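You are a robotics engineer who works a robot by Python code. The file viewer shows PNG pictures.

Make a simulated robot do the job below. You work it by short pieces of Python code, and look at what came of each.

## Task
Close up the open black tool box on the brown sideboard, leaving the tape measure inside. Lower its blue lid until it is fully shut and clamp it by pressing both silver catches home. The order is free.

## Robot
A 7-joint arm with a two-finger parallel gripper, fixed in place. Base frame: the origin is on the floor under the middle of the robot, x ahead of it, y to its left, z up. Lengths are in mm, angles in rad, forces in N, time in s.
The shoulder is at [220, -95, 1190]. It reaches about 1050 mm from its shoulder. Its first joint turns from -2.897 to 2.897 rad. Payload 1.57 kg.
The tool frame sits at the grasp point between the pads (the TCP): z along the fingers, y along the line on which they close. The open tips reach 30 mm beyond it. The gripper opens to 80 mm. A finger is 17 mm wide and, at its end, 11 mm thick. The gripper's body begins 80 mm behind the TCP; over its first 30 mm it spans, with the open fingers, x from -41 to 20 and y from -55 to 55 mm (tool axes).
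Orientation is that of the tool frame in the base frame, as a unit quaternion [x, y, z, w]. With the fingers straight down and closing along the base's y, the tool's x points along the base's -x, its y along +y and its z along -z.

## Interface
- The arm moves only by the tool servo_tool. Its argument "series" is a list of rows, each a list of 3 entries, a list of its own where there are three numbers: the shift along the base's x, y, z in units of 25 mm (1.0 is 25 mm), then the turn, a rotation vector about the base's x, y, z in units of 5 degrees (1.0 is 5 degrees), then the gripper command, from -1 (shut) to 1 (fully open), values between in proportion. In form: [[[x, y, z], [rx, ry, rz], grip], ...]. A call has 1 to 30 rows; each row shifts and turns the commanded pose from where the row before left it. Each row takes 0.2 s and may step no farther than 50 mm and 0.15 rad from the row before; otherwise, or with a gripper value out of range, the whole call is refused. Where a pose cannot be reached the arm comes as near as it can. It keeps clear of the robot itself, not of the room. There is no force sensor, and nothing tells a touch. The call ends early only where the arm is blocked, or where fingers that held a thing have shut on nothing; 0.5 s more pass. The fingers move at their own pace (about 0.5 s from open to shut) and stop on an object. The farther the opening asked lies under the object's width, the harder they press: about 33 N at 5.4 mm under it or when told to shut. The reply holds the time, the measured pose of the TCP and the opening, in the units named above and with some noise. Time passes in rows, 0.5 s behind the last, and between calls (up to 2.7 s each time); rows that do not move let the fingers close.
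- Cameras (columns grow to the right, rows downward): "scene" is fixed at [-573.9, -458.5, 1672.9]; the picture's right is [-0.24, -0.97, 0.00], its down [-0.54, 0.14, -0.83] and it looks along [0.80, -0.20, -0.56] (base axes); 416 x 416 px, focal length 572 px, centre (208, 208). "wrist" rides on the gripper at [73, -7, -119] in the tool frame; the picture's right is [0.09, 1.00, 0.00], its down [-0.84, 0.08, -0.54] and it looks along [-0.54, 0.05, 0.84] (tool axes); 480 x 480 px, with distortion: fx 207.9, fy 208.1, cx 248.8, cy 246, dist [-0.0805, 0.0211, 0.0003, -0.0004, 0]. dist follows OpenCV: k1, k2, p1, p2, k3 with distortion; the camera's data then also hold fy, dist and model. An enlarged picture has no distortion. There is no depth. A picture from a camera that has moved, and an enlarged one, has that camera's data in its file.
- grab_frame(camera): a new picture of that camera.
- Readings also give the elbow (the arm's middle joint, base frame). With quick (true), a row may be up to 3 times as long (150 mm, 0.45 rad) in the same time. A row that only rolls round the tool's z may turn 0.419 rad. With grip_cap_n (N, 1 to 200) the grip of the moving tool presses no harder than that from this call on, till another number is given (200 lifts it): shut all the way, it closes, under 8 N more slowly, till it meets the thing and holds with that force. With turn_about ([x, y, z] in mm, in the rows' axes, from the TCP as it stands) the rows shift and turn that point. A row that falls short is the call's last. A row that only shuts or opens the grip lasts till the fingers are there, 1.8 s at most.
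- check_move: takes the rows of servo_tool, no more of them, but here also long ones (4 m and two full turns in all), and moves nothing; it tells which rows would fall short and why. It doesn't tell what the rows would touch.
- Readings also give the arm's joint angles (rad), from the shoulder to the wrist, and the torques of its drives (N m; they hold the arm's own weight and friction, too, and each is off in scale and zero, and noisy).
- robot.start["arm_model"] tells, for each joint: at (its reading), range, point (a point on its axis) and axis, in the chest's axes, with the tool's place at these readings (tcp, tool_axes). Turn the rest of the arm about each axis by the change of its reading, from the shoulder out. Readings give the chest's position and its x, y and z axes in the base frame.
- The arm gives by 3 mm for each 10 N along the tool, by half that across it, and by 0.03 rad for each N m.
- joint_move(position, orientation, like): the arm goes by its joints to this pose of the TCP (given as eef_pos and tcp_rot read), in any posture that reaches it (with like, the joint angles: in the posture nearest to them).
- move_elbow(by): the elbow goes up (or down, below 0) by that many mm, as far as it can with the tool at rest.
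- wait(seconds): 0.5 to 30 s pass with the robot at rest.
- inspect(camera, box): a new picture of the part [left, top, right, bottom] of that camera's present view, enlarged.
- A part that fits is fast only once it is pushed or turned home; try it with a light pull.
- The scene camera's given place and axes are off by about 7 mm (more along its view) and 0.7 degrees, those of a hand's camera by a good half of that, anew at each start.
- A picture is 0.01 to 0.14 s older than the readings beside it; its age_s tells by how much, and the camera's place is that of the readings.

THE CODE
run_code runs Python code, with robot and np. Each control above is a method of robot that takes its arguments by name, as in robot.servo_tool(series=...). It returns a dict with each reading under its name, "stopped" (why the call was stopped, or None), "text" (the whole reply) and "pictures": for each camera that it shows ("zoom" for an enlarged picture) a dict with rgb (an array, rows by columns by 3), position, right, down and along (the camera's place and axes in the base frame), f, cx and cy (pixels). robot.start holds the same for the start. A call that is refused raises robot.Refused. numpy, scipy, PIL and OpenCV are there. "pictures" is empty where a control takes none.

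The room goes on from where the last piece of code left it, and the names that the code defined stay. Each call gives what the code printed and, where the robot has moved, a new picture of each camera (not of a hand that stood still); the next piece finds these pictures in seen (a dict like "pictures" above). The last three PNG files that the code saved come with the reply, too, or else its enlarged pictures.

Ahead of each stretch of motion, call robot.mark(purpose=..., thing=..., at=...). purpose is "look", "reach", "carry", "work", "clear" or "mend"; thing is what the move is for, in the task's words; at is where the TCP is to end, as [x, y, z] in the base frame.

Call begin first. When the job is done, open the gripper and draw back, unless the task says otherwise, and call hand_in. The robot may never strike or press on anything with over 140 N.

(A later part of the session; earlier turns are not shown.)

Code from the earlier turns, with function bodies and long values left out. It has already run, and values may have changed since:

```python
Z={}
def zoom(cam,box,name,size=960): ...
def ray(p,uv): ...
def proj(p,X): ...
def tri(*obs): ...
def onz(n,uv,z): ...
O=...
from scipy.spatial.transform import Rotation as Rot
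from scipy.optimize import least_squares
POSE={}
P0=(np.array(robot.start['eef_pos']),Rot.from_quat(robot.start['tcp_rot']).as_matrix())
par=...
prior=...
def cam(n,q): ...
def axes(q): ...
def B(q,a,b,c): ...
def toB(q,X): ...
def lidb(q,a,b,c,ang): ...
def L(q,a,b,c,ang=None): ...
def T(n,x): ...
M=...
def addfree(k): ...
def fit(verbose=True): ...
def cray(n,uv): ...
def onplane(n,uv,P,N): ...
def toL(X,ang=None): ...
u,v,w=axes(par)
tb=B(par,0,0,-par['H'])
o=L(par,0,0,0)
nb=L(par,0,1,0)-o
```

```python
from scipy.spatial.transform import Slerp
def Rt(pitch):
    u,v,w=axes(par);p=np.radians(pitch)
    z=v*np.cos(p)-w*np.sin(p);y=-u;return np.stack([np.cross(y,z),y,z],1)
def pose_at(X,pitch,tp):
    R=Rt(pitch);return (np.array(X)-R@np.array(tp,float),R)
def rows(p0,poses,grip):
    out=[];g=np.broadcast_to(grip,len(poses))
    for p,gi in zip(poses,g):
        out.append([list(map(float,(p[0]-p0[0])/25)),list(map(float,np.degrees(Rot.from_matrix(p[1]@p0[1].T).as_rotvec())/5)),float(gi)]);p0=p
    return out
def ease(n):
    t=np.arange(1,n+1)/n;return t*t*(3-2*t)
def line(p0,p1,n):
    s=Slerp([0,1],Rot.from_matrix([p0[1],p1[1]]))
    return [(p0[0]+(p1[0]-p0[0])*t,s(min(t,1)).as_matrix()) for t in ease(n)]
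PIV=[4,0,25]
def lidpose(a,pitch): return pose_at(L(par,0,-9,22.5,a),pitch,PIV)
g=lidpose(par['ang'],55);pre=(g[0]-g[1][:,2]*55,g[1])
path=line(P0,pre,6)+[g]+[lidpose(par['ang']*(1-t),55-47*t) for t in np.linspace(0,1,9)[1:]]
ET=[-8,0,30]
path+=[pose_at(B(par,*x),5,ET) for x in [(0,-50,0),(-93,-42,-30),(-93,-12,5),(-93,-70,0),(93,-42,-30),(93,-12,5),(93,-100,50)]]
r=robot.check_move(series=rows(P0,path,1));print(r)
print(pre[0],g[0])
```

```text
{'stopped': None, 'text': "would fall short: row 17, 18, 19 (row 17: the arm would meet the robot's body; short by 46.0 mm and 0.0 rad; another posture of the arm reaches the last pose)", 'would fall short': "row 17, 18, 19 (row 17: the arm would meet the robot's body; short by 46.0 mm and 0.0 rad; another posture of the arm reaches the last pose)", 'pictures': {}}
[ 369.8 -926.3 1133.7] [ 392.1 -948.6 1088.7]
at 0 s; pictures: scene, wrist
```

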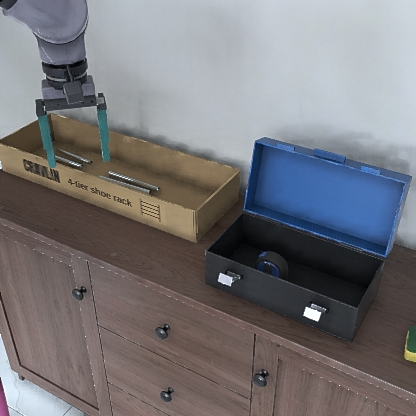

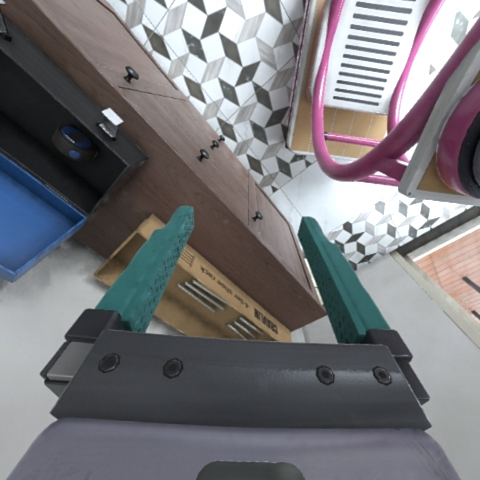

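```python
for pe in [10,15,20,25,30]:
    path=line(P0,pre,6)+[g]+[lidpose(par['ang']*(1-t),55-(55-pe)*t) for t in np.linspace(0,1,9)[1:]]
    path+=[pose_at(B(par,*x),pe,ET) for x in [(0,-55,0),(-93,-60,-30),(-93,-42,-30),(-93,-12,5),(-93,-60,0),(93,-60,-30),(93,-42,-30),(93,-12,5),(93,-100,50)]]
    r=robot.check_move(series=rows(P0,path,1));print(pe,r['text'])
am=robot.start['arm_model'];CP=np.array(robot.start['chest position']);CA=np.array(robot.start['chest axes']).T
def fk(qj):
    R=np.eye(3);t=np.zeros(3);pts=[]
    for i in range(7):
        p=np.array(am['point'][i]);a=np.array(am['axis'][i]);a=a/np.linalg.norm(a)
        pts.append(CP+CA@(R@p+t))
        Ri=Rot.from_rotvec(a*(qj[i]-am['at'][i])).as_matrix()
        t=t+R@(p-Ri@p);R=R@Ri
    return CP+CA@(R@np.array(am['tcp'])+t),CA@R@np.array(am['tool_axes']).T,np.array(pts)
def ik(p,q0):
    def f(qj):
        x,R,_=fk(qj);return np.r_[x-p[0],300*Rot.from_matrix(R@p[1].T).as_rotvec(),3*(qj-q0)]
    rg=np.array(am['range']);return least_squares(f,q0,bounds=(rg[:,0],rg[:,1])).x
pe=15
path=line(P0,pre,6)+[g]+[lidpose(par['ang']*(1-t),55-(55-pe)*t) for t in np.linspace(0,1,9)[1:]]
path+=[pose_at(B(par,*x),pe,ET) for x in [(0,-55,0),(-93,-60,-30),(-93,-42,-30),(-93,-12,5),(-93,-60,0),(93,-60,-30),(93,-42,-30),(93,-12,5),(93,-100,50)]]
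qj=np.array(am['at'])
for p in path:
    qj=ik(p,qj);print([round(float(a),2) for a in qj],fk(qj)[2][3],fk(qj)[2][5])
```

```text
10 would fall short: row 17, 18, 19, 20 (row 17: joint 1, 7 at its end (1 is at the shoulder); short by 35.0 mm and 0.0 rad; another posture of the arm reaches the last pose)
15 would fall short: row 17, 18 (row 17: joint 1, 7 at its end (1 is at the shoulder); short by 26.0 mm and 0.017 rad; another posture of the arm reaches the last pose)
20 every row is in reach
25 every row is in reach
30 every row is in reach
[1.3, 0.05, -0.04, 2.19, -0.23, 1.03, -1.6] [ 235.8 -155.2 1622.1] [ 309.2 -475.8 1417.2]
[1.36, 0.22, -0.05, 2.01, -0.07, 0.96, -1.59] [ 246.6 -226.  1605.8] [ 296.9 -552.2 1402.7]
[1.43, 0.43, -0.03, 1.76, 0.12, 0.91, -1.55] [ 249.8 -310.9 1568.7] [ 284.7 -647.3 1379.6]
[1.47, 0.64, -0.01, 1.46, 0.25, 0.9, -1.45] [ 249.1 -387.8 1513.3] [ 278.1 -738.9 1352. ]
[1.48, 0.83, -0.02, 1.18, 0.32, 0.9, -1.34] [ 251.3 -442.2 1453.9] [ 277.5 -807.8 1328.1]
[1.48, 0.91, -0.03, 1.04, 0.34, 0.92, -1.28] [ 253.4 -463.2 1423.7] [ 278.5 -835.1 1318. ]
[1.45, 1.03, -0.03, 0.93, 0.35, 0.9, -1.25] [ 266.3 -486.5 1379.6] [ 300.8 -857.4 1273. ]
[1.57, 0.91, 0.1, 1.18, 0.49, 0.72, -1.4] [ 225.8 -463.6 1425.2] [ 260.6 -817.3 1270.8]
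[1.74, 0.84, 0.28, 1.38, 0.63, 0.57, -1.59] [ 173.2 -443.5 1449.6] [ 220.3 -776.9 1257.9]
[1.96, 0.85, 0.51, 1.54, 0.78, 0.43, -1.81] [ 106.  -425.9 1451.4] [ 181.3 -738.  1234.4]
[2.22, 0.94, 0.79, 1.67, 0.86, 0.28, -2.01] [  22.7 -408.2 1421.5] [ 145.3 -702.1 1200.7]
[2.42, 1.13, 1.01, 1.76, 0.84, 0.14, -2.14] [ -58.7 -386.3 1356.9] [ 113.8 -670.6 1157.9]
[2.56, 1.33, 1.14, 1.81, 0.77, 0.07, -2.24] [-114.5 -361.1 1276.8] [  88.  -644.7 1107.4]
[2.65, 1.52, 1.19, 1.82, 0.68, 0.06, -2.35] [-143.2 -336.2 1197.2] [  68.9 -625.6 1051. ]
[2.7, 1.69, 1.2, 1.79, 0.6, 0.11, -2.45] [-150.4 -315.6 1124.9] [  57.2 -613.9  990.6]
[2.8, 1.71, 1.13, 1.82, 0.54, 0.19, -2.5] [-169.4 -275.2 1113.7] [  19.1 -575.8  957.9]
[2.86, 1.84, 1.11, 1.98, 0.97, 0.03, -3.0] [-166.3 -244.9 1055. ] [  75.1 -519.9  927.5]
[2.86, 1.91, 1.15, 2.0, 0.4, -0.07, -2.41] [-157.  -243.  1028.9] [  94.1 -520.5  928.2]
[2.8, 1.88, 1.22, 2.01, 0.45, -0.15, -2.36] [-150.9 -270.4 1042.8] [ 115.2 -540.4  962.9]
[2.86, 1.77, 1.11, 2.07, -0.69, -0.12, -1.2] [-175.  -247.4 1086.9] [  82.5 -507.   958.7]
[2.79, 1.95, 1.38, 1.48, -0.68, 0.5, -1.62] [-140.3 -272.7 1020.8] [ -50.1 -637.9  927.9]
[2.75, 1.95, 1.39, 1.46, -0.68, 0.49, -1.61] [-133.  -286.8 1020.6] [ -37.5 -650.7  927.9]
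[2.69, 1.89, 1.4, 1.47, -0.65, 0.43, -1.53] [-130.6 -311.5 1047.4] [ -16.3 -671.9  962.8]
[2.86, 1.72, 1.29, 1.63, -0.33, 0.45, -1.74] [-179.7 -251.6 1115.1] [ -78.5 -609.9 1007.9]
at 0 s; pictures: scene, wrist
```

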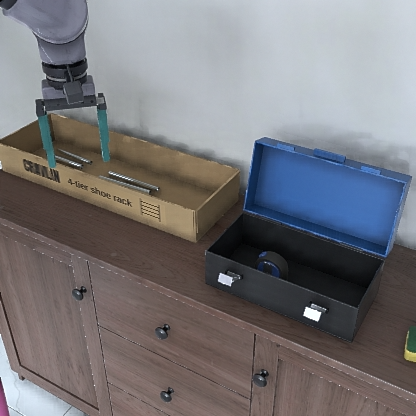

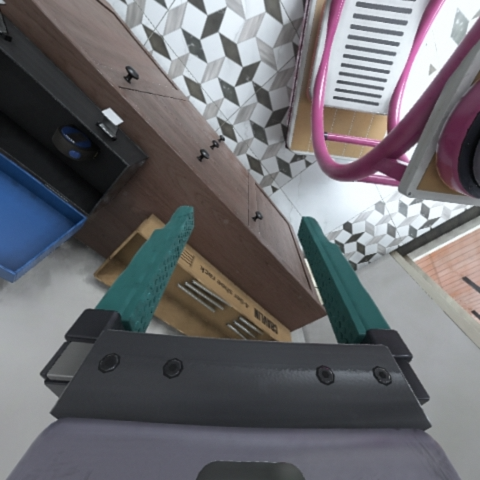

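```python
PIV=[1,0,26.5]
def lidpose(a,pitch): return pose_at(L(par,0,-10,22.5,a),pitch,PIV)
CMD=P0
def go(poses,grip,**kw):
    global CMD,NOW,LAST
    r=robot.servo_tool(series=rows(CMD,poses,grip),**kw);LAST=r
    CMD=poses[-1];NOW=(np.array(r['eef_pos']),Rot.from_quat(r['tcp_rot']).as_matrix())
    print(r['stopped'],r['text'].split('chest')[0]);print('err',NOW[0]-CMD[0],np.degrees(Rot.from_matrix(NOW[1]@CMD[1].T).as_rotvec()))
    return r
g=lidpose(par['ang'],57);pre=(g[0]-g[1][:,2]*45,g[1])
robot.mark(purpose='reach',thing='blue lid',at=[float(x) for x in g[0]])
r=go(line(P0,pre,17),1)
```

```text
None time: 4.5
eef_pos: [373.6, -930.1, 1128.0]
tcp_rot: [0.368, 0.886, -0.111, 0.26]
grip_width: 80.1
joint angles: [1.44, 0.932, -0.091, 1.0, 0.332, 0.969, -1.269]
joint torques: [-0.64, -32.06, -0.6, -13.33, 0.4, -0.05, 0.06]
elbow: [264.1, -466.2, 1416.1]
joints allow a turn about the tool's z of: [4.712, -2.269]

err [ 0.5 -0.4  0.6] [-0.1  0.3 -0.2]
at 5 s; pictures: scene, wrist
```

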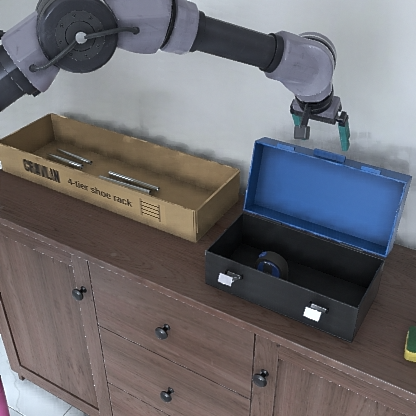

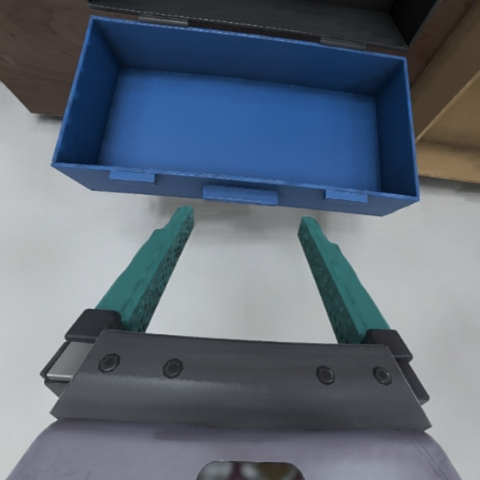

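```python
def zoom2(c,box,n):
    zoom(c,box,n);POSE[n]=NOW
zoom2('wrist',[30,0,440,410],'w1');zoom2('wrist',[170,130,330,290],'w1T');zoom2('scene',[280,90,370,180],'s1')
for k in ['lidR','lidT','lidH','lidRr','lidTr','lidHr','BLT','BRT']: print(k,proj(cam('w1',par),M[k](par,'w1')))
for k in ['tp+','tp-','tm-']: print(k,proj(cam('s1',par),M[k](par,'s1')))
```

```text
lidR [931.  469.5]
lidT [829.5 509.4]
lidH [905.9 127.4]
lidRr [ 58.3 382.6]
lidTr [162.1 446.5]
lidHr [149.  24.]
BLT [913.1 106.3]
BRT [145.   -0.6]
tp+ [313.7 543.8]
tp- [710.5 646. ]
tm- [740.9 576.6]
at 5 s; pictures: w1.png, w1T.png, s1.png
```

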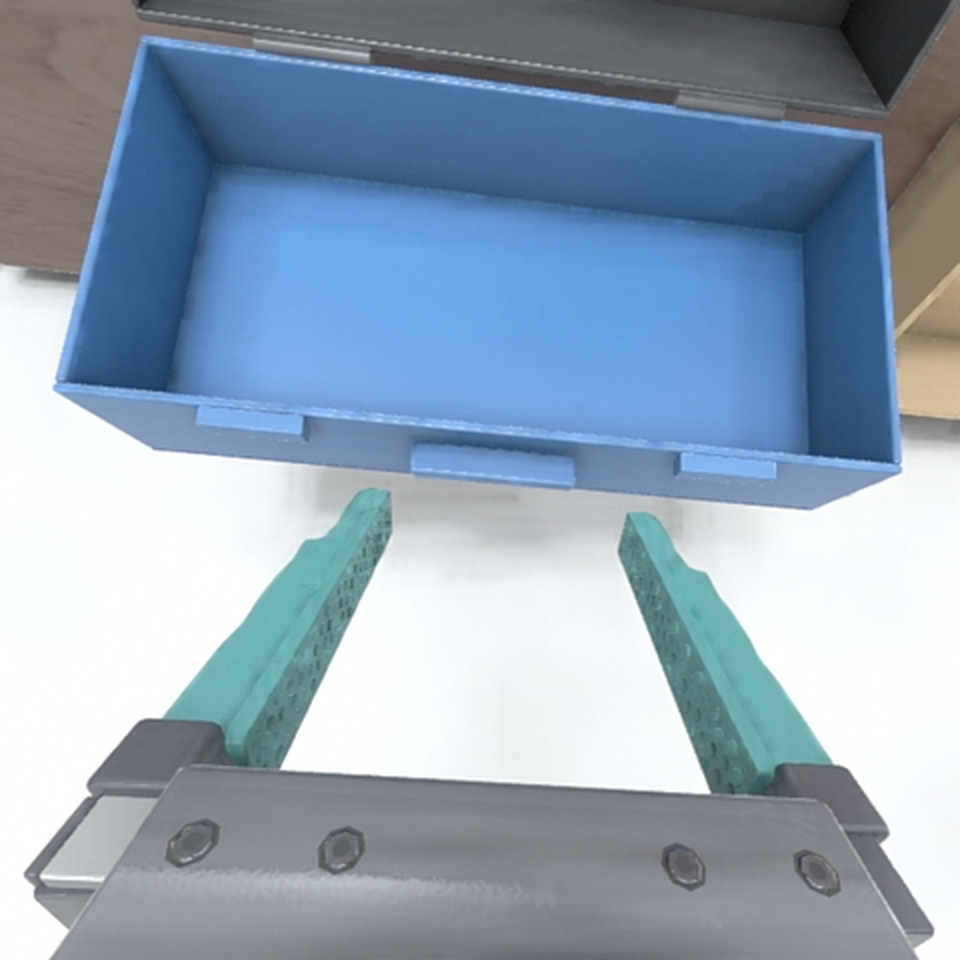

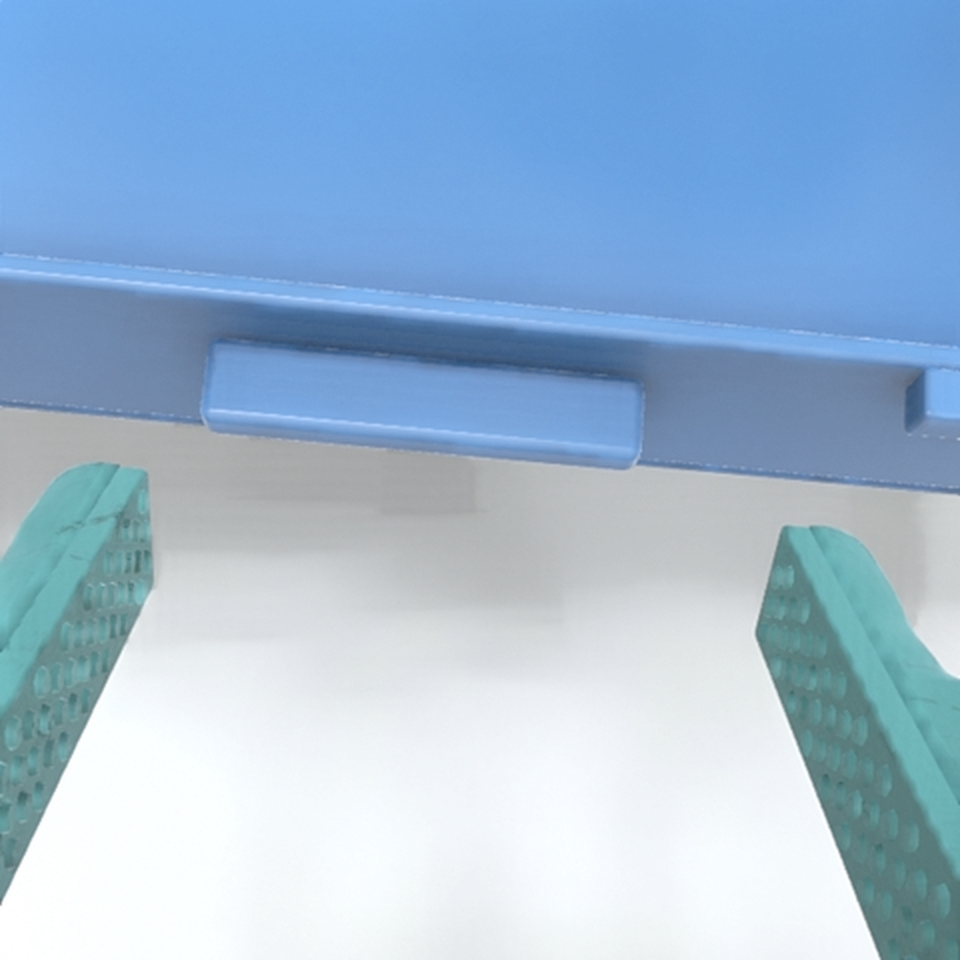

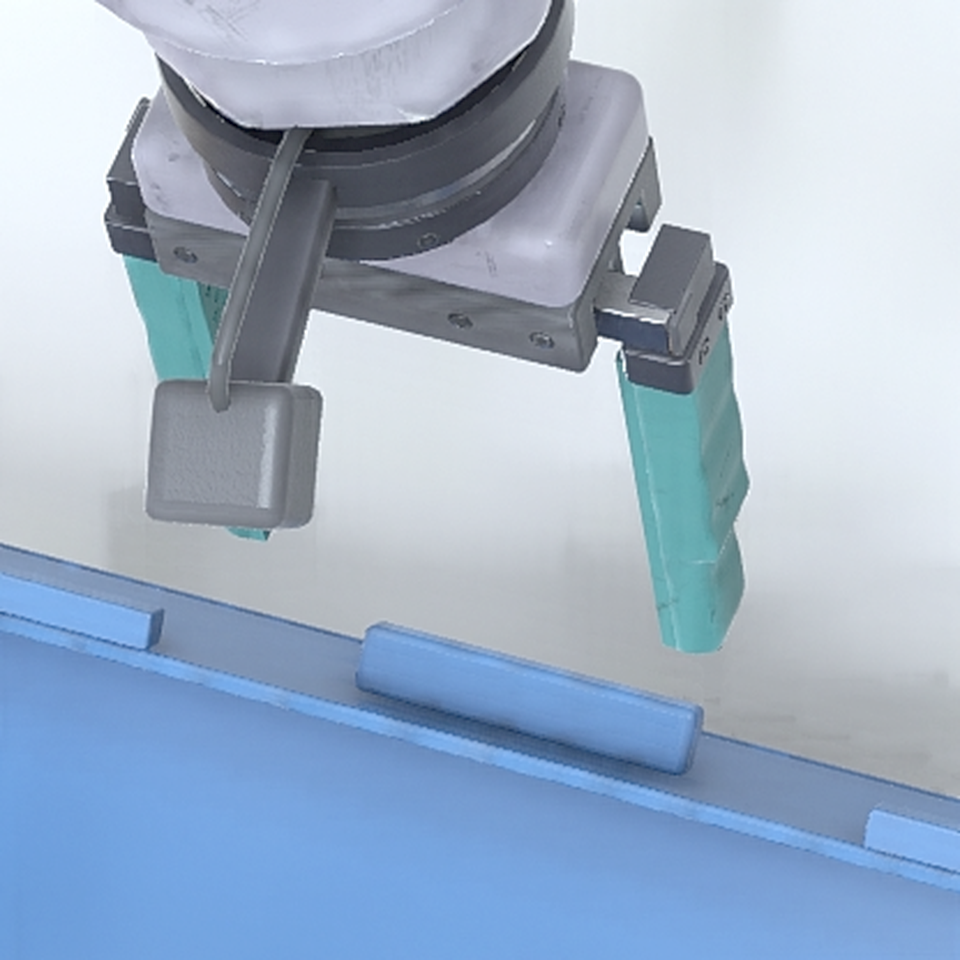

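```python
def add(n,d):
    for k,uv in d.items(): O.setdefault(k,[]).append((n,uv))
add('w1',{'lidR':(902,470),'lidT':(812,509),'lidH':(881,133),'lidRr':(53,387),'lidTr':(155,449),'lidHr':(141,36),'BLT':(888,117),'BRT':(135,17)})
add('s1',{'tp+':(267,541),'tp-':(664,646),'s1+':(185,255),'s2-':(460,321),'s1-':(542,340),'b-':(585,373)})
par.update(tw=34.5,tb=14,tc0=18.5,tc1=26.5)
for s,nm in [(-1,'L'),(1,'R')]:
    M['tabB'+nm]=lambda q,n,s=s:L(q,s*q['tw'],0,q['tc0'])
    M['tabF'+nm]=lambda q,n,s=s:L(q,s*q['tw'],-q['tb'],q['tc0'])
    M['tabK'+nm]=lambda q,n,s=s:L(q,s*q['tw'],-q['tb'],q['tc1'])
add('s1',{'tabBL':(355,689),'tabBR':(685,775),'tabFL':(364,631),'tabFR':(696,715),'tabKL':(378,620),'tabKR':(706,705)})
add('w1T',{'tabBL':(644,379),'tabBR':(209,338),'tabFL':(642,453),'tabFR':(199,410),'tabKL':(638,470),'tabKR':(205,431)})
fit()
print(toB(par,NOW[0]+NOW[1]@PIV),toL(NOW[0]+NOW[1]@PIV))
```

```text
cost 50.56867967114523 x0=231.3±0.6; y0=-796.4±0.5; z0=893.4±1.0; yaw=-0.790±0.001; W=339.1±0.5; D=167.3±0.5; H=94.2±0.5; Hl=53.8±0.9; ang=1.828±0.005; hv=4.3±0.5; hz=0.830±0.554; gap=-0.082±0.492; sx=-8.0±2.3; sy=4.6±1.8; sz=1.669±1.259; sa=-0.015±0.002; sb=0.002±0.002; sc=0.004±0.001; wx=2.349±0.137; wy=-1.944±0.541; wz=6.9±0.6; wa=-0.013±0.002; wb=-0.004±0.001; wc=-0.002±0.001; tipz=29.5±0.7; tipx=8.2±0.2; s1=33.3±0.2; s2=18.2±0.2; scx=19.8±0.4; scz=-89.0±0.7; bx=19.1±0.5; by=39.7±0.3; bz=-80.1±0.7; cu=94.9±0.2; cw=14.9±0.1; ctv=-39.9±0.5; ctz=-5.6±0.6; cbv=-49.1±0.5; cbz=-21.3±0.6; eu=18.1±0.2; ev=-6.3±0.5; ez=-28.2±0.6; cardTop0=653.6±4.2; cardTop1=-845.0±2.8; cardTop2=894.6±3.3; cardBot0=498.6±3.1; cardBot1=-688.5±1.8; cardBot2=801.3±3.6; knob10=546.8±4.9; knob11=-388.0±1.8; knob12=653.0±7.3; knob20=361.2±3.6; knob21=-571.9±2.2; knob22=657.9±5.9; tw=35.0±0.2; tb=13.1±0.3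; tc0=14.3±0.8; tc1=21.1±1.1
FLT wL [ 0.4 -5.8]
tp+ sG [ 4.2 -2.6]
tp+ wF [-3.2 -4.7]
tp+ s1 [4.3 0.9]
tp- sG [-6.8 -2.2]
tp- wF [ 4.2 -0.7]
tp- s1 [-3.1 -4.6]
s1+ s1 [4.6 1. ]
tabBR s1 [-0.8  5. ]
tabFR w1T [1.  4.1]
tabKL w1T [-5.1 -0.7]
tabKR s1 [3.1 5.4]
[ -6.8 208.6 211.8] [ -6.8 -41.8 -17.1]
at 5 s; pictures: none, as the robot has not moved
```

```python
def lidpose(a,pitch): return pose_at(L(par,0,-9.5,18,a),pitch,PIV)
g=lidpose(par['ang'],57)
def bez(ctrl,R0,R1,n):
    from math import comb
    s=Slerp([0,1],Rot.from_matrix([R0,R1]));m=len(ctrl)-1
    return [(sum(comb(m,i)*t**i*(1-t)**(m-i)*np.array(c) for i,c in enumerate(ctrl)),s(min(t,1)).as_matrix()) for t in ease(n)]
robot.mark(purpose='reach',thing='blue lid',at=[float(x) for x in g[0]])
r=go(bez([CMD[0],g[0]-g[1][:,2]*28,g[0]],CMD[1],g[1],6),1)
zoom2('wrist',[160,140,340,320],'w2T');zoom2('scene',[295,115,365,185],'s2');zoom2('wrist',[0,0,480,480],'w2')
print(toL(NOW[0]+NOW[1]@PIV))
for n in ['w2T','s2']:
  for k in ['tabBL','tabBR','tabKL','tabKR','tp-']: print(n,k,proj(cam(n,par),M[k](par,n)))
for k in ['lidR','lidT','lidH','lidRr','lidTr','lidHr','BLT','BRT']: print(k,proj(cam('w2',par),M[k](par,'w2')))
```

```text
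None time: 6.1
eef_pos: [386.9, -952.9, 1088.4]
tcp_rot: [0.368, 0.886, -0.11, 0.26]
grip_width: 80.1
joint angles: [1.429, 1.044, -0.093, 0.878, 0.328, 0.97, -1.244]
joint torques: [-0.34, -34.04, -0.25, -12.71, 0.63, -0.28, 0.0]
elbow: [273.2, -486.6, 1374.8]
joints allow a turn about the tool's z of: [4.538, -2.094]

err [0.2 0.3 0.6] [0.  0.3 0.1]
[ -0.2 -10.   17.7]
w2T tabBL [709.2 402.1]
w2T tabBR [219.5 357.4]
w2T tabKL [692.9 500.7]
w2T tabKR [217.8 459.5]
w2T tp- [184.3 375. ]
s2 tabBL [247.9 544.8]
s2 tabBR [674.  660.1]
s2 tabKL [279.3 457.5]
s2 tabKR [706.  570.6]
s2 tp- [709.4 650. ]
lidR [940.9 454. ]
lidT [816.8 480. ]
lidH [902.2  91.8]
lidRr [ -0.9 366.5]
lidTr [136.7 420.1]
lidHr [112.2 -19.1]
BLT [908.6  72. ]
BRT [108.6 -42.5]
at 6 s; pictures: scene, wrist, w2T.png, s2.png, w2.png
```

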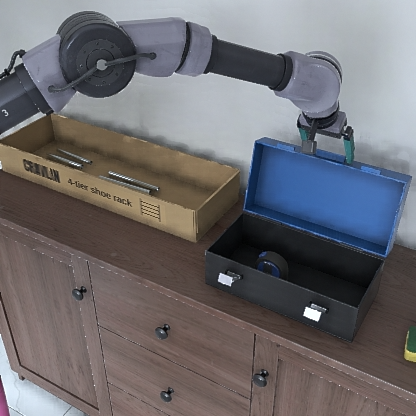

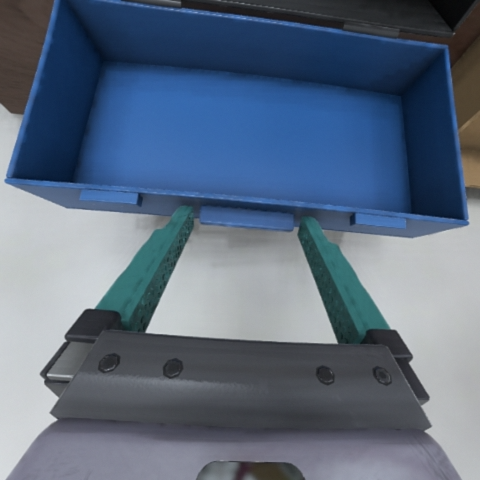

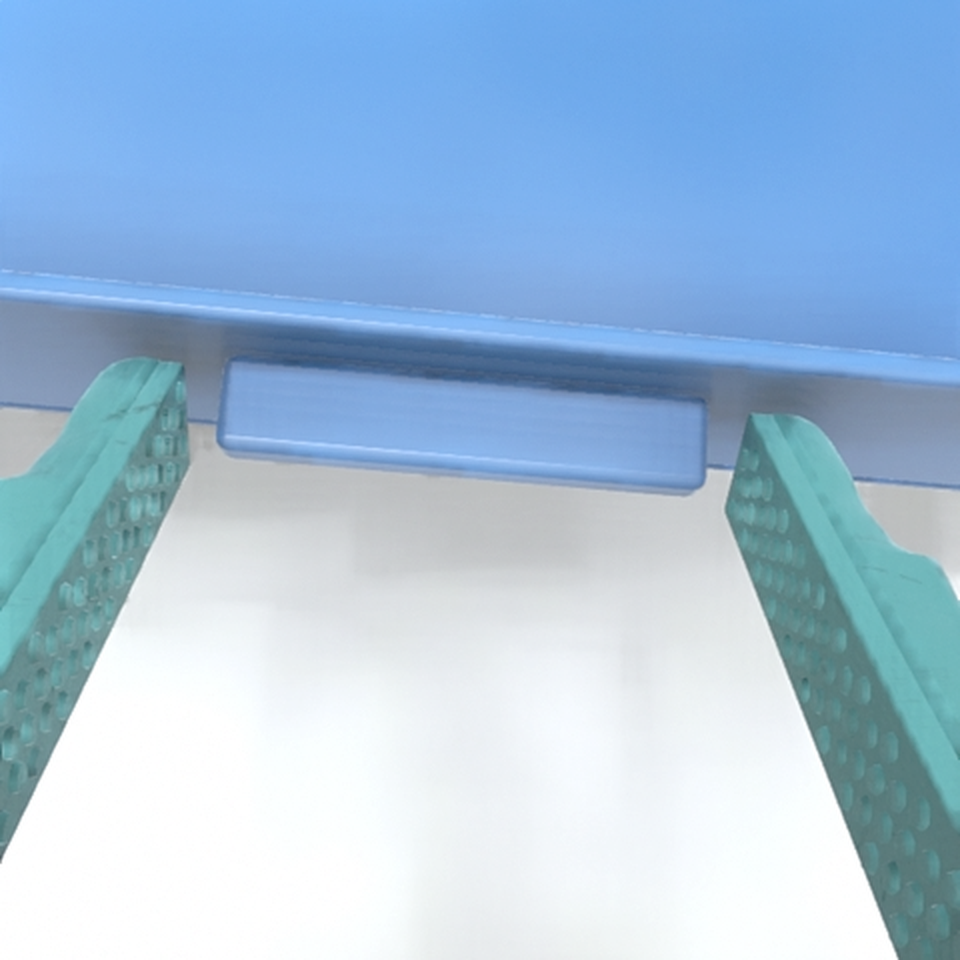

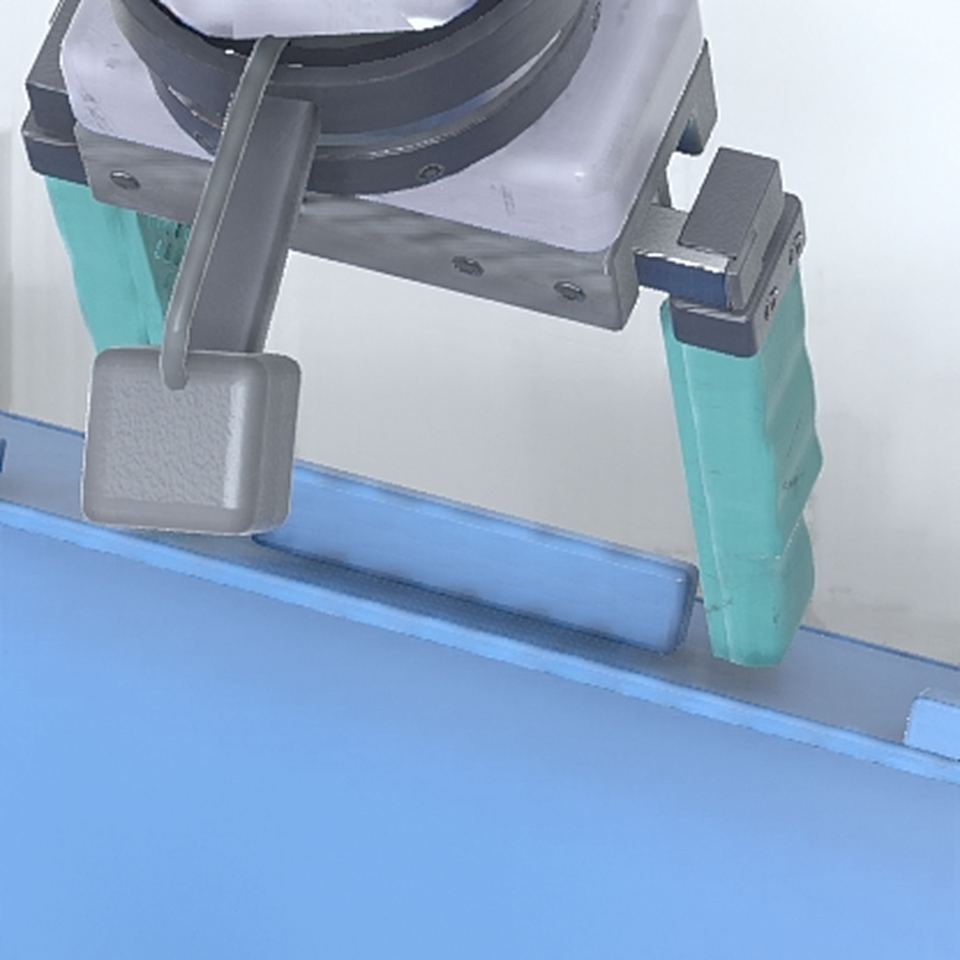

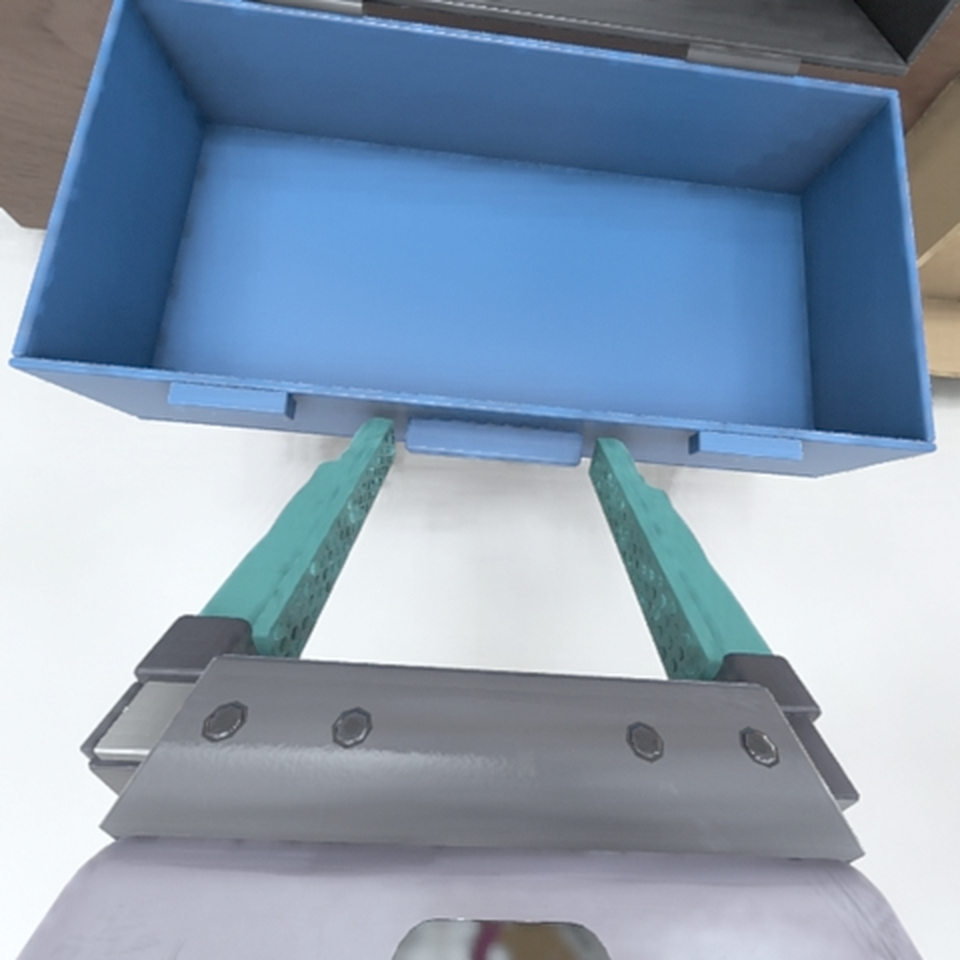

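```python
r=go([CMD],-1,grip_cap_n=18)
zoom2('wrist',[160,140,340,320],'w3T');zoom2('scene',[295,115,365,185],'s3')
print(toL(NOW[0]+NOW[1]@PIV))
arc=[lidpose(par['ang']*(1-t),57-30*t) for t in ease(24)]
print(robot.check_move(series=rows(CMD,arc,-1))['text'])
```

```text
None time: 7.4
eef_pos: [386.7, -953.0, 1088.3]
tcp_rot: [0.368, 0.886, -0.11, 0.26]
grip_width: 70.2
joint angles: [1.429, 1.044, -0.093, 0.876, 0.326, 0.972, -1.244]
joint torques: [-1.14, -34.85, -0.63, -13.73, 0.5, -0.06, 0.22]
elbow: [272.3, -486.0, 1373.0]
joints allow a turn about the tool's z of: [4.538, -2.094]

err [-0.   0.2  0.5] [0.  0.3 0.1]
[-0.  -9.8 17.7]
every row is in reach
at 7 s; pictures: scene, wrist, w3T.png, s3.png
```

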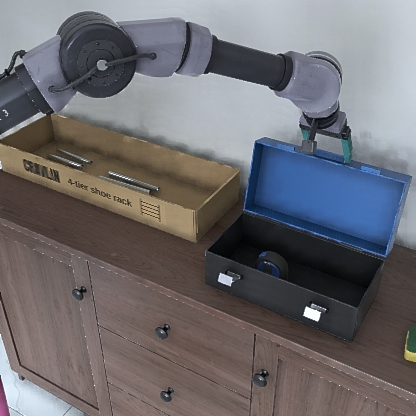

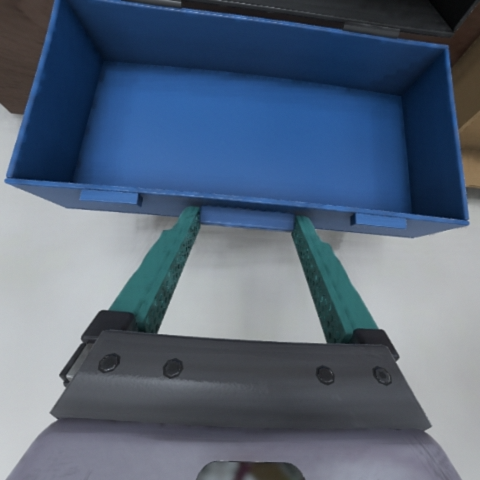

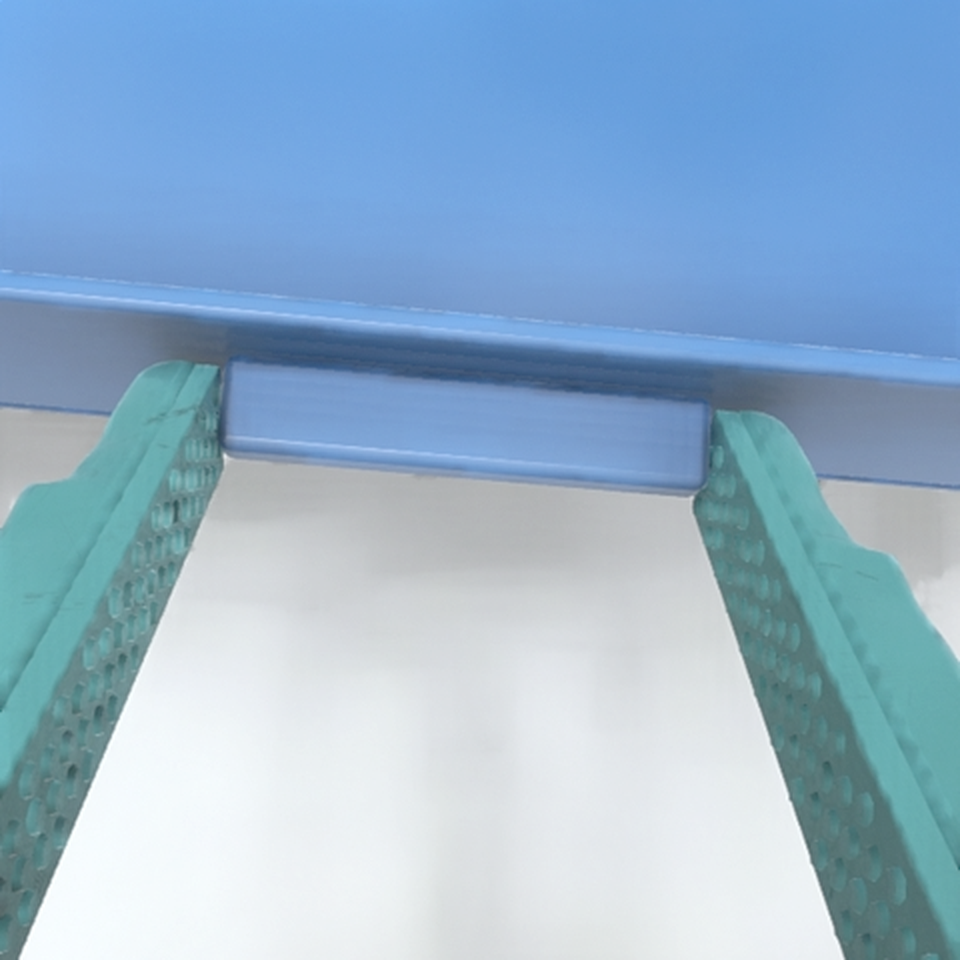

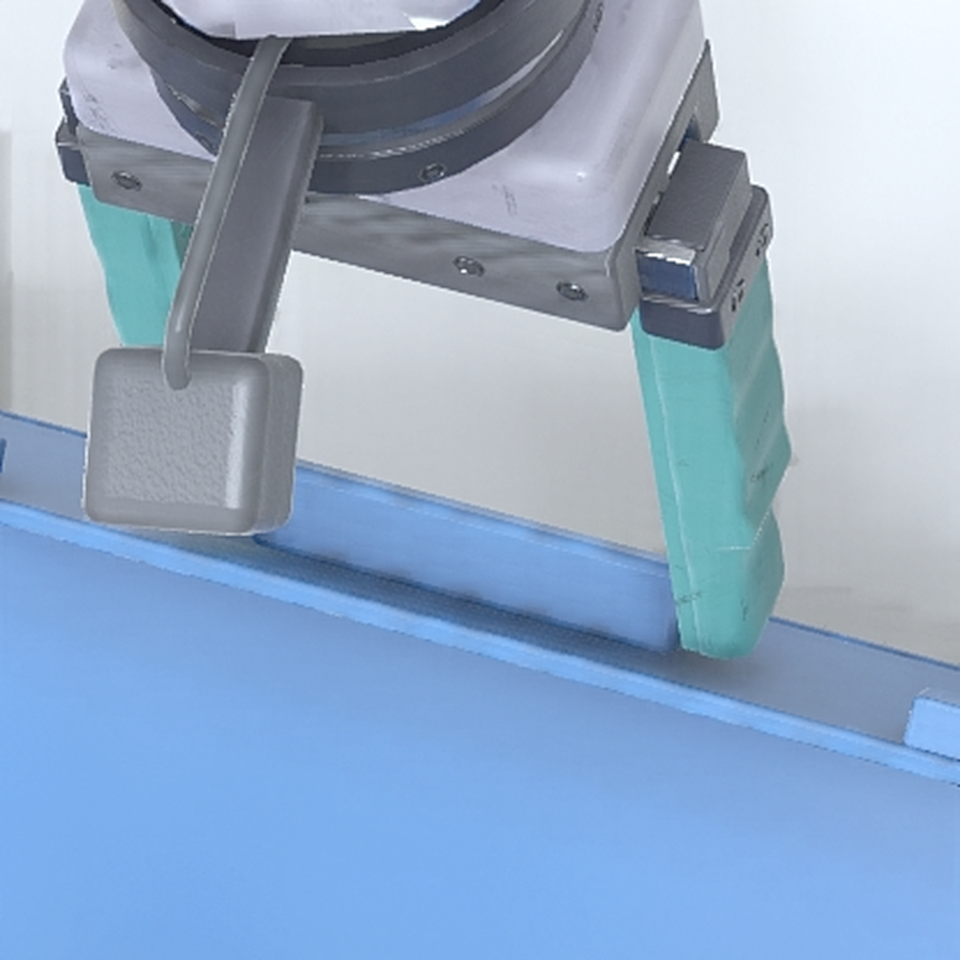

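```python
A0=par['ang']
def arcpose(t): return lidpose(A0*(1-t),57-30*t)
robot.mark(purpose='work',thing='blue lid',at=[float(x) for x in arcpose(1)[0]])
r=go([arcpose(0.45*t) for t in ease(12)],-1)
zoom2('wrist',[160,140,340,320],'w4T');zoom2('scene',[190,125,416,351],'s4');zoom2('wrist',[0,0,480,480],'w4')
print(toL(NOW[0]+NOW[1]@PIV,A0*.55))
```

```text
None time: 10.0
eef_pos: [282.0, -845.9, 1076.0]
tcp_rot: [0.352, 0.848, -0.152, 0.366]
grip_width: 70.2
joint angles: [1.929, 0.81, 0.41, 1.578, 0.799, 0.489, -1.845]
joint torques: [0.25, -26.96, 2.12, -11.03, 0.19, 0.06, 0.15]
elbow: [116.7, -419.8, 1462.7]
joints allow a turn about the tool's z of: [5.236, -2.618]

err [1.  0.6 0.7] [-0.1 -0.1  0.1]
[-1.2 -9.9 18.7]
at 10 s; pictures: scene, wrist, w4T.png, s4.png, w4.png
```

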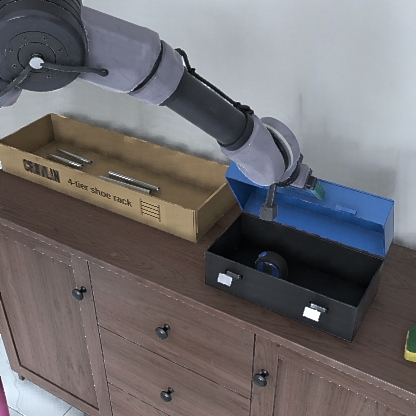

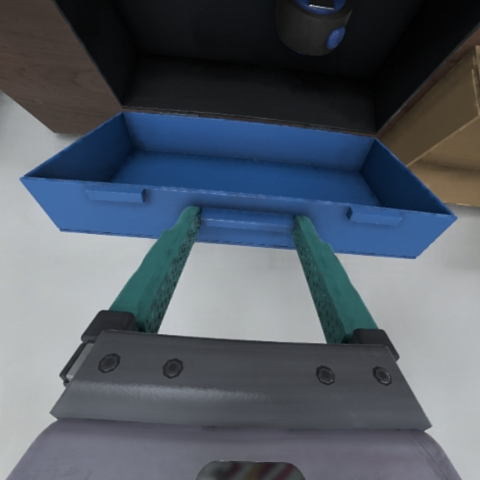

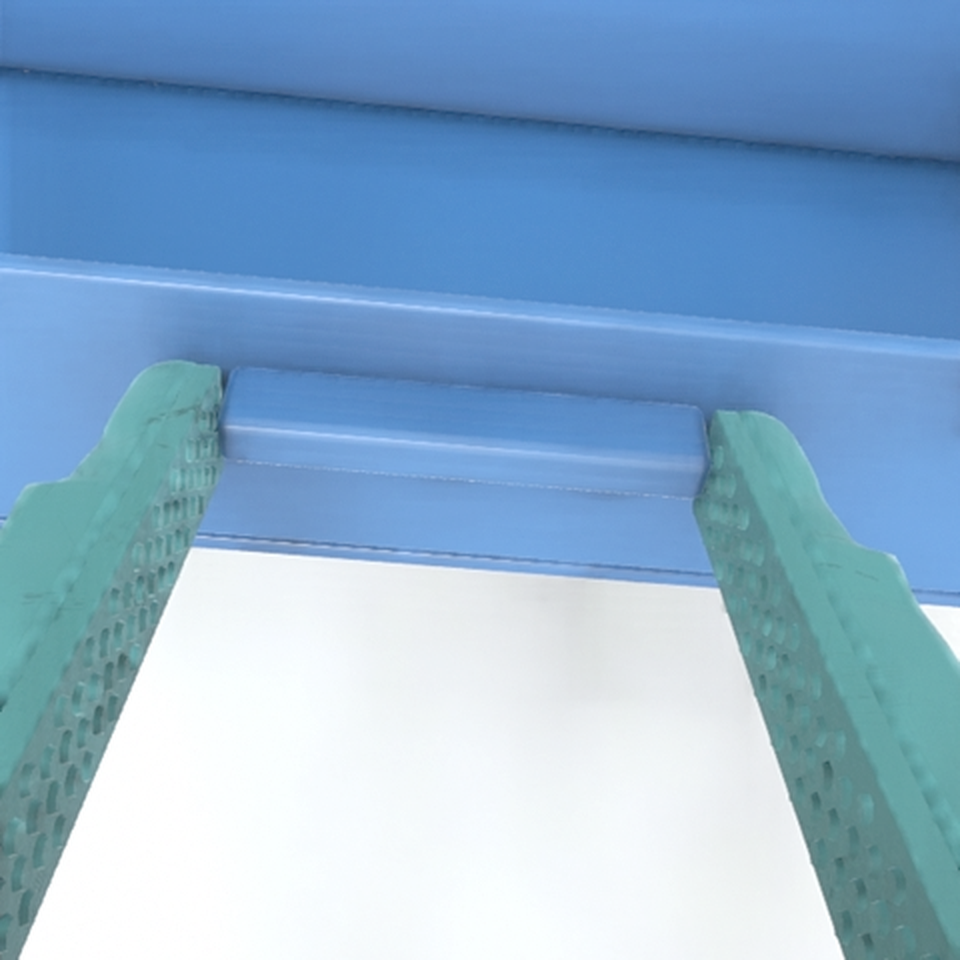

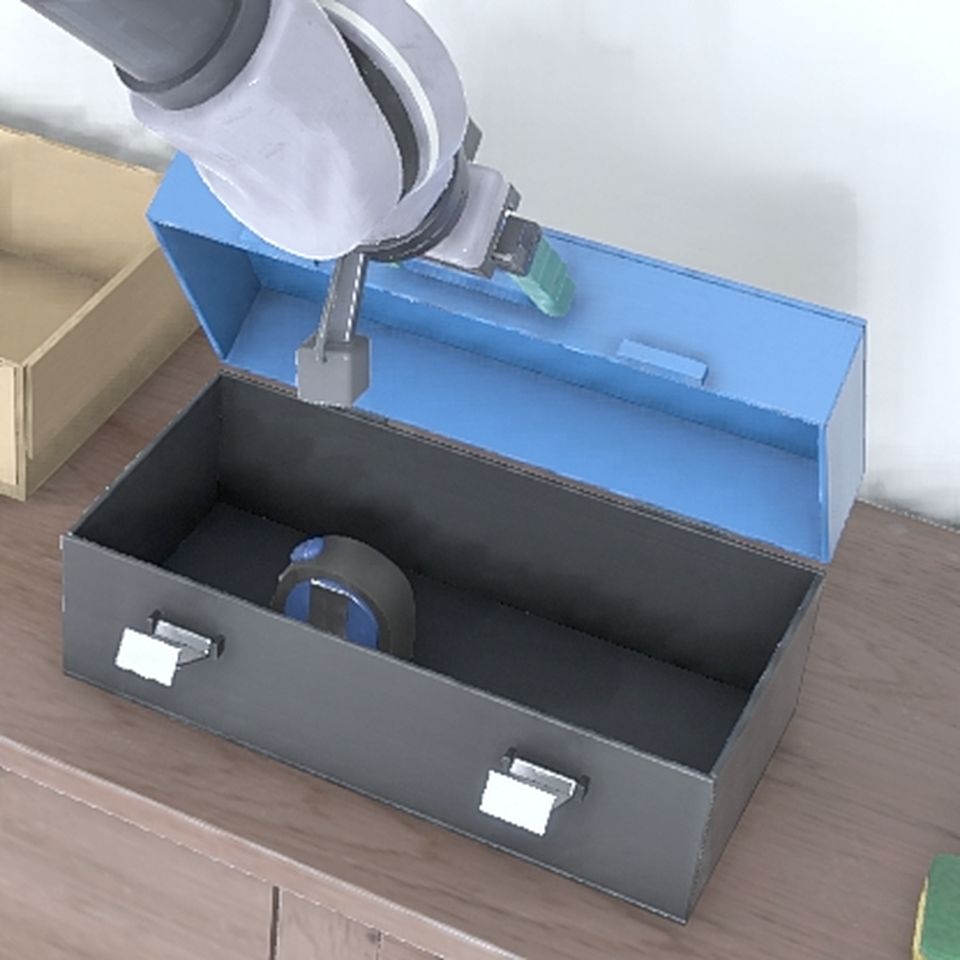

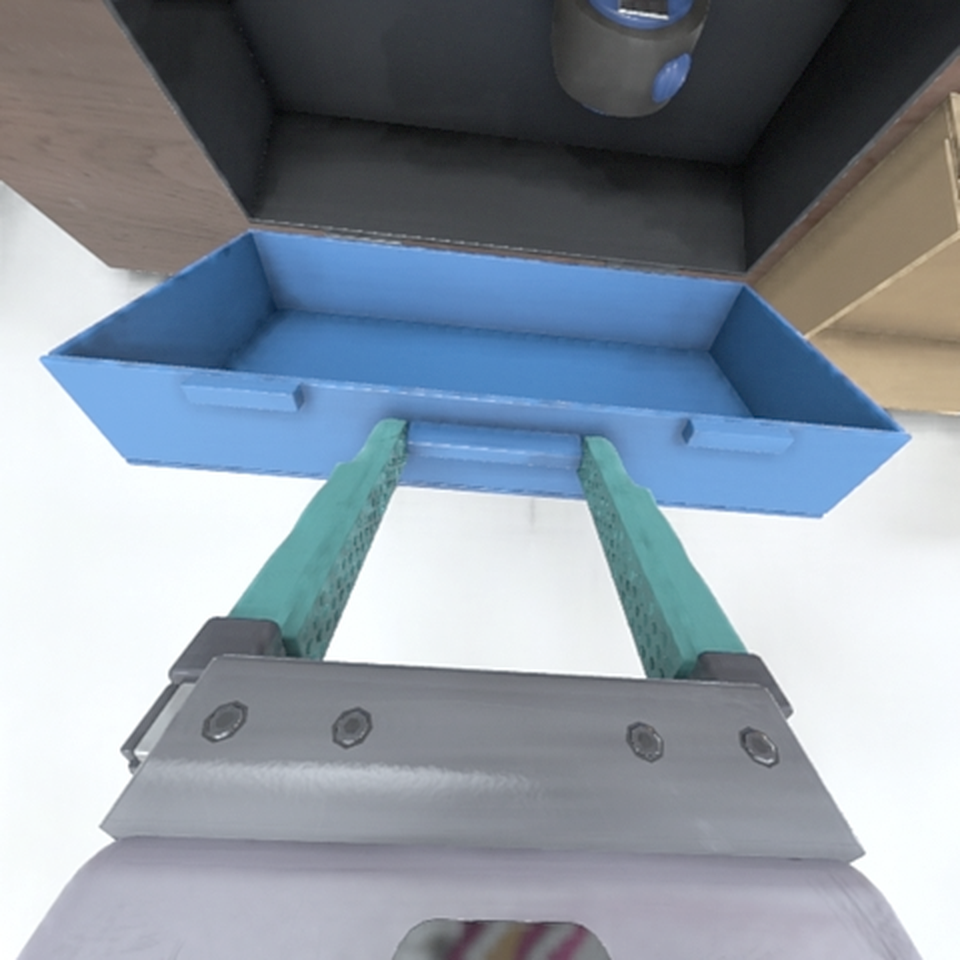

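```python
r=go([arcpose(0.45+0.55*t) for t in ease(15)],-1)
zoom2('wrist',[100,70,400,370],'w5T');zoom2('scene',[190,150,416,376],'s5');zoom2('wrist',[0,0,480,480],'w5')
print(toL(NOW[0]+NOW[1]@PIV,0))
for n in ['w5','w5T','s5']:
  for k in ['FLT','FRT','FLB','FRB','c_bl','c_br','d_bl','d_br']: print(n,k,proj(cam(n,par),M[k](par,n)))
```

```text
None time: 13.4
eef_pos: [208.9, -772.9, 924.1]
tcp_rot: [0.326, 0.787, -0.201, 0.483]
grip_width: 70.2
joint angles: [2.587, 1.459, 1.063, 1.787, 0.93, 0.075, -2.553]
joint torques: [0.1, -25.87, 11.74, 0.28, 0.2, 0.07, -0.06]
elbow: [-131.6, -356.3, 1220.9]
joints allow a turn about the tool's z of: [6.109, -2.618]

err [ 0.6  0.3 -0.1] [-0.1 -0.   0.2]
[-0.7 -9.3 17.9]
w5 FLT [875.2 438.6]
w5 FRT [ 69.2 365.7]
w5 FLB [919.8 210.1]
w5 FRB [ 58.1 104. ]
w5 c_bl [866.8 347.1]
w5 c_br [772.2 337.3]
w5 d_bl [217.5 280.1]
w5 d_br [104.9 268.5]
w5T FLT [1080.2  479.1]
w5T FRT [-211.3  362.2]
w5T FLB [1151.6  112.9]
w5T FRB [-229.   -57.1]
w5T c_bl [1066.8  332.4]
w5T c_br [915.2 316.8]
w5T d_bl [ 26.4 225.1]
w5T d_br [-154.   206.5]
s5 FLT [ 65.3 428.5]
s5 FRT [716.8 675.6]
s5 FLB [ 66.2 567.6]
s5 FRB [686.9 820.7]
s5 c_bl [118.3 557.8]
s5 c_br [172.  579.3]
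s5 d_bl [481.9 703.7]
s5 d_br [543.8 728.5]
at 13 s; pictures: scene, wrist, w5T.png, s5.png, w5.png
```

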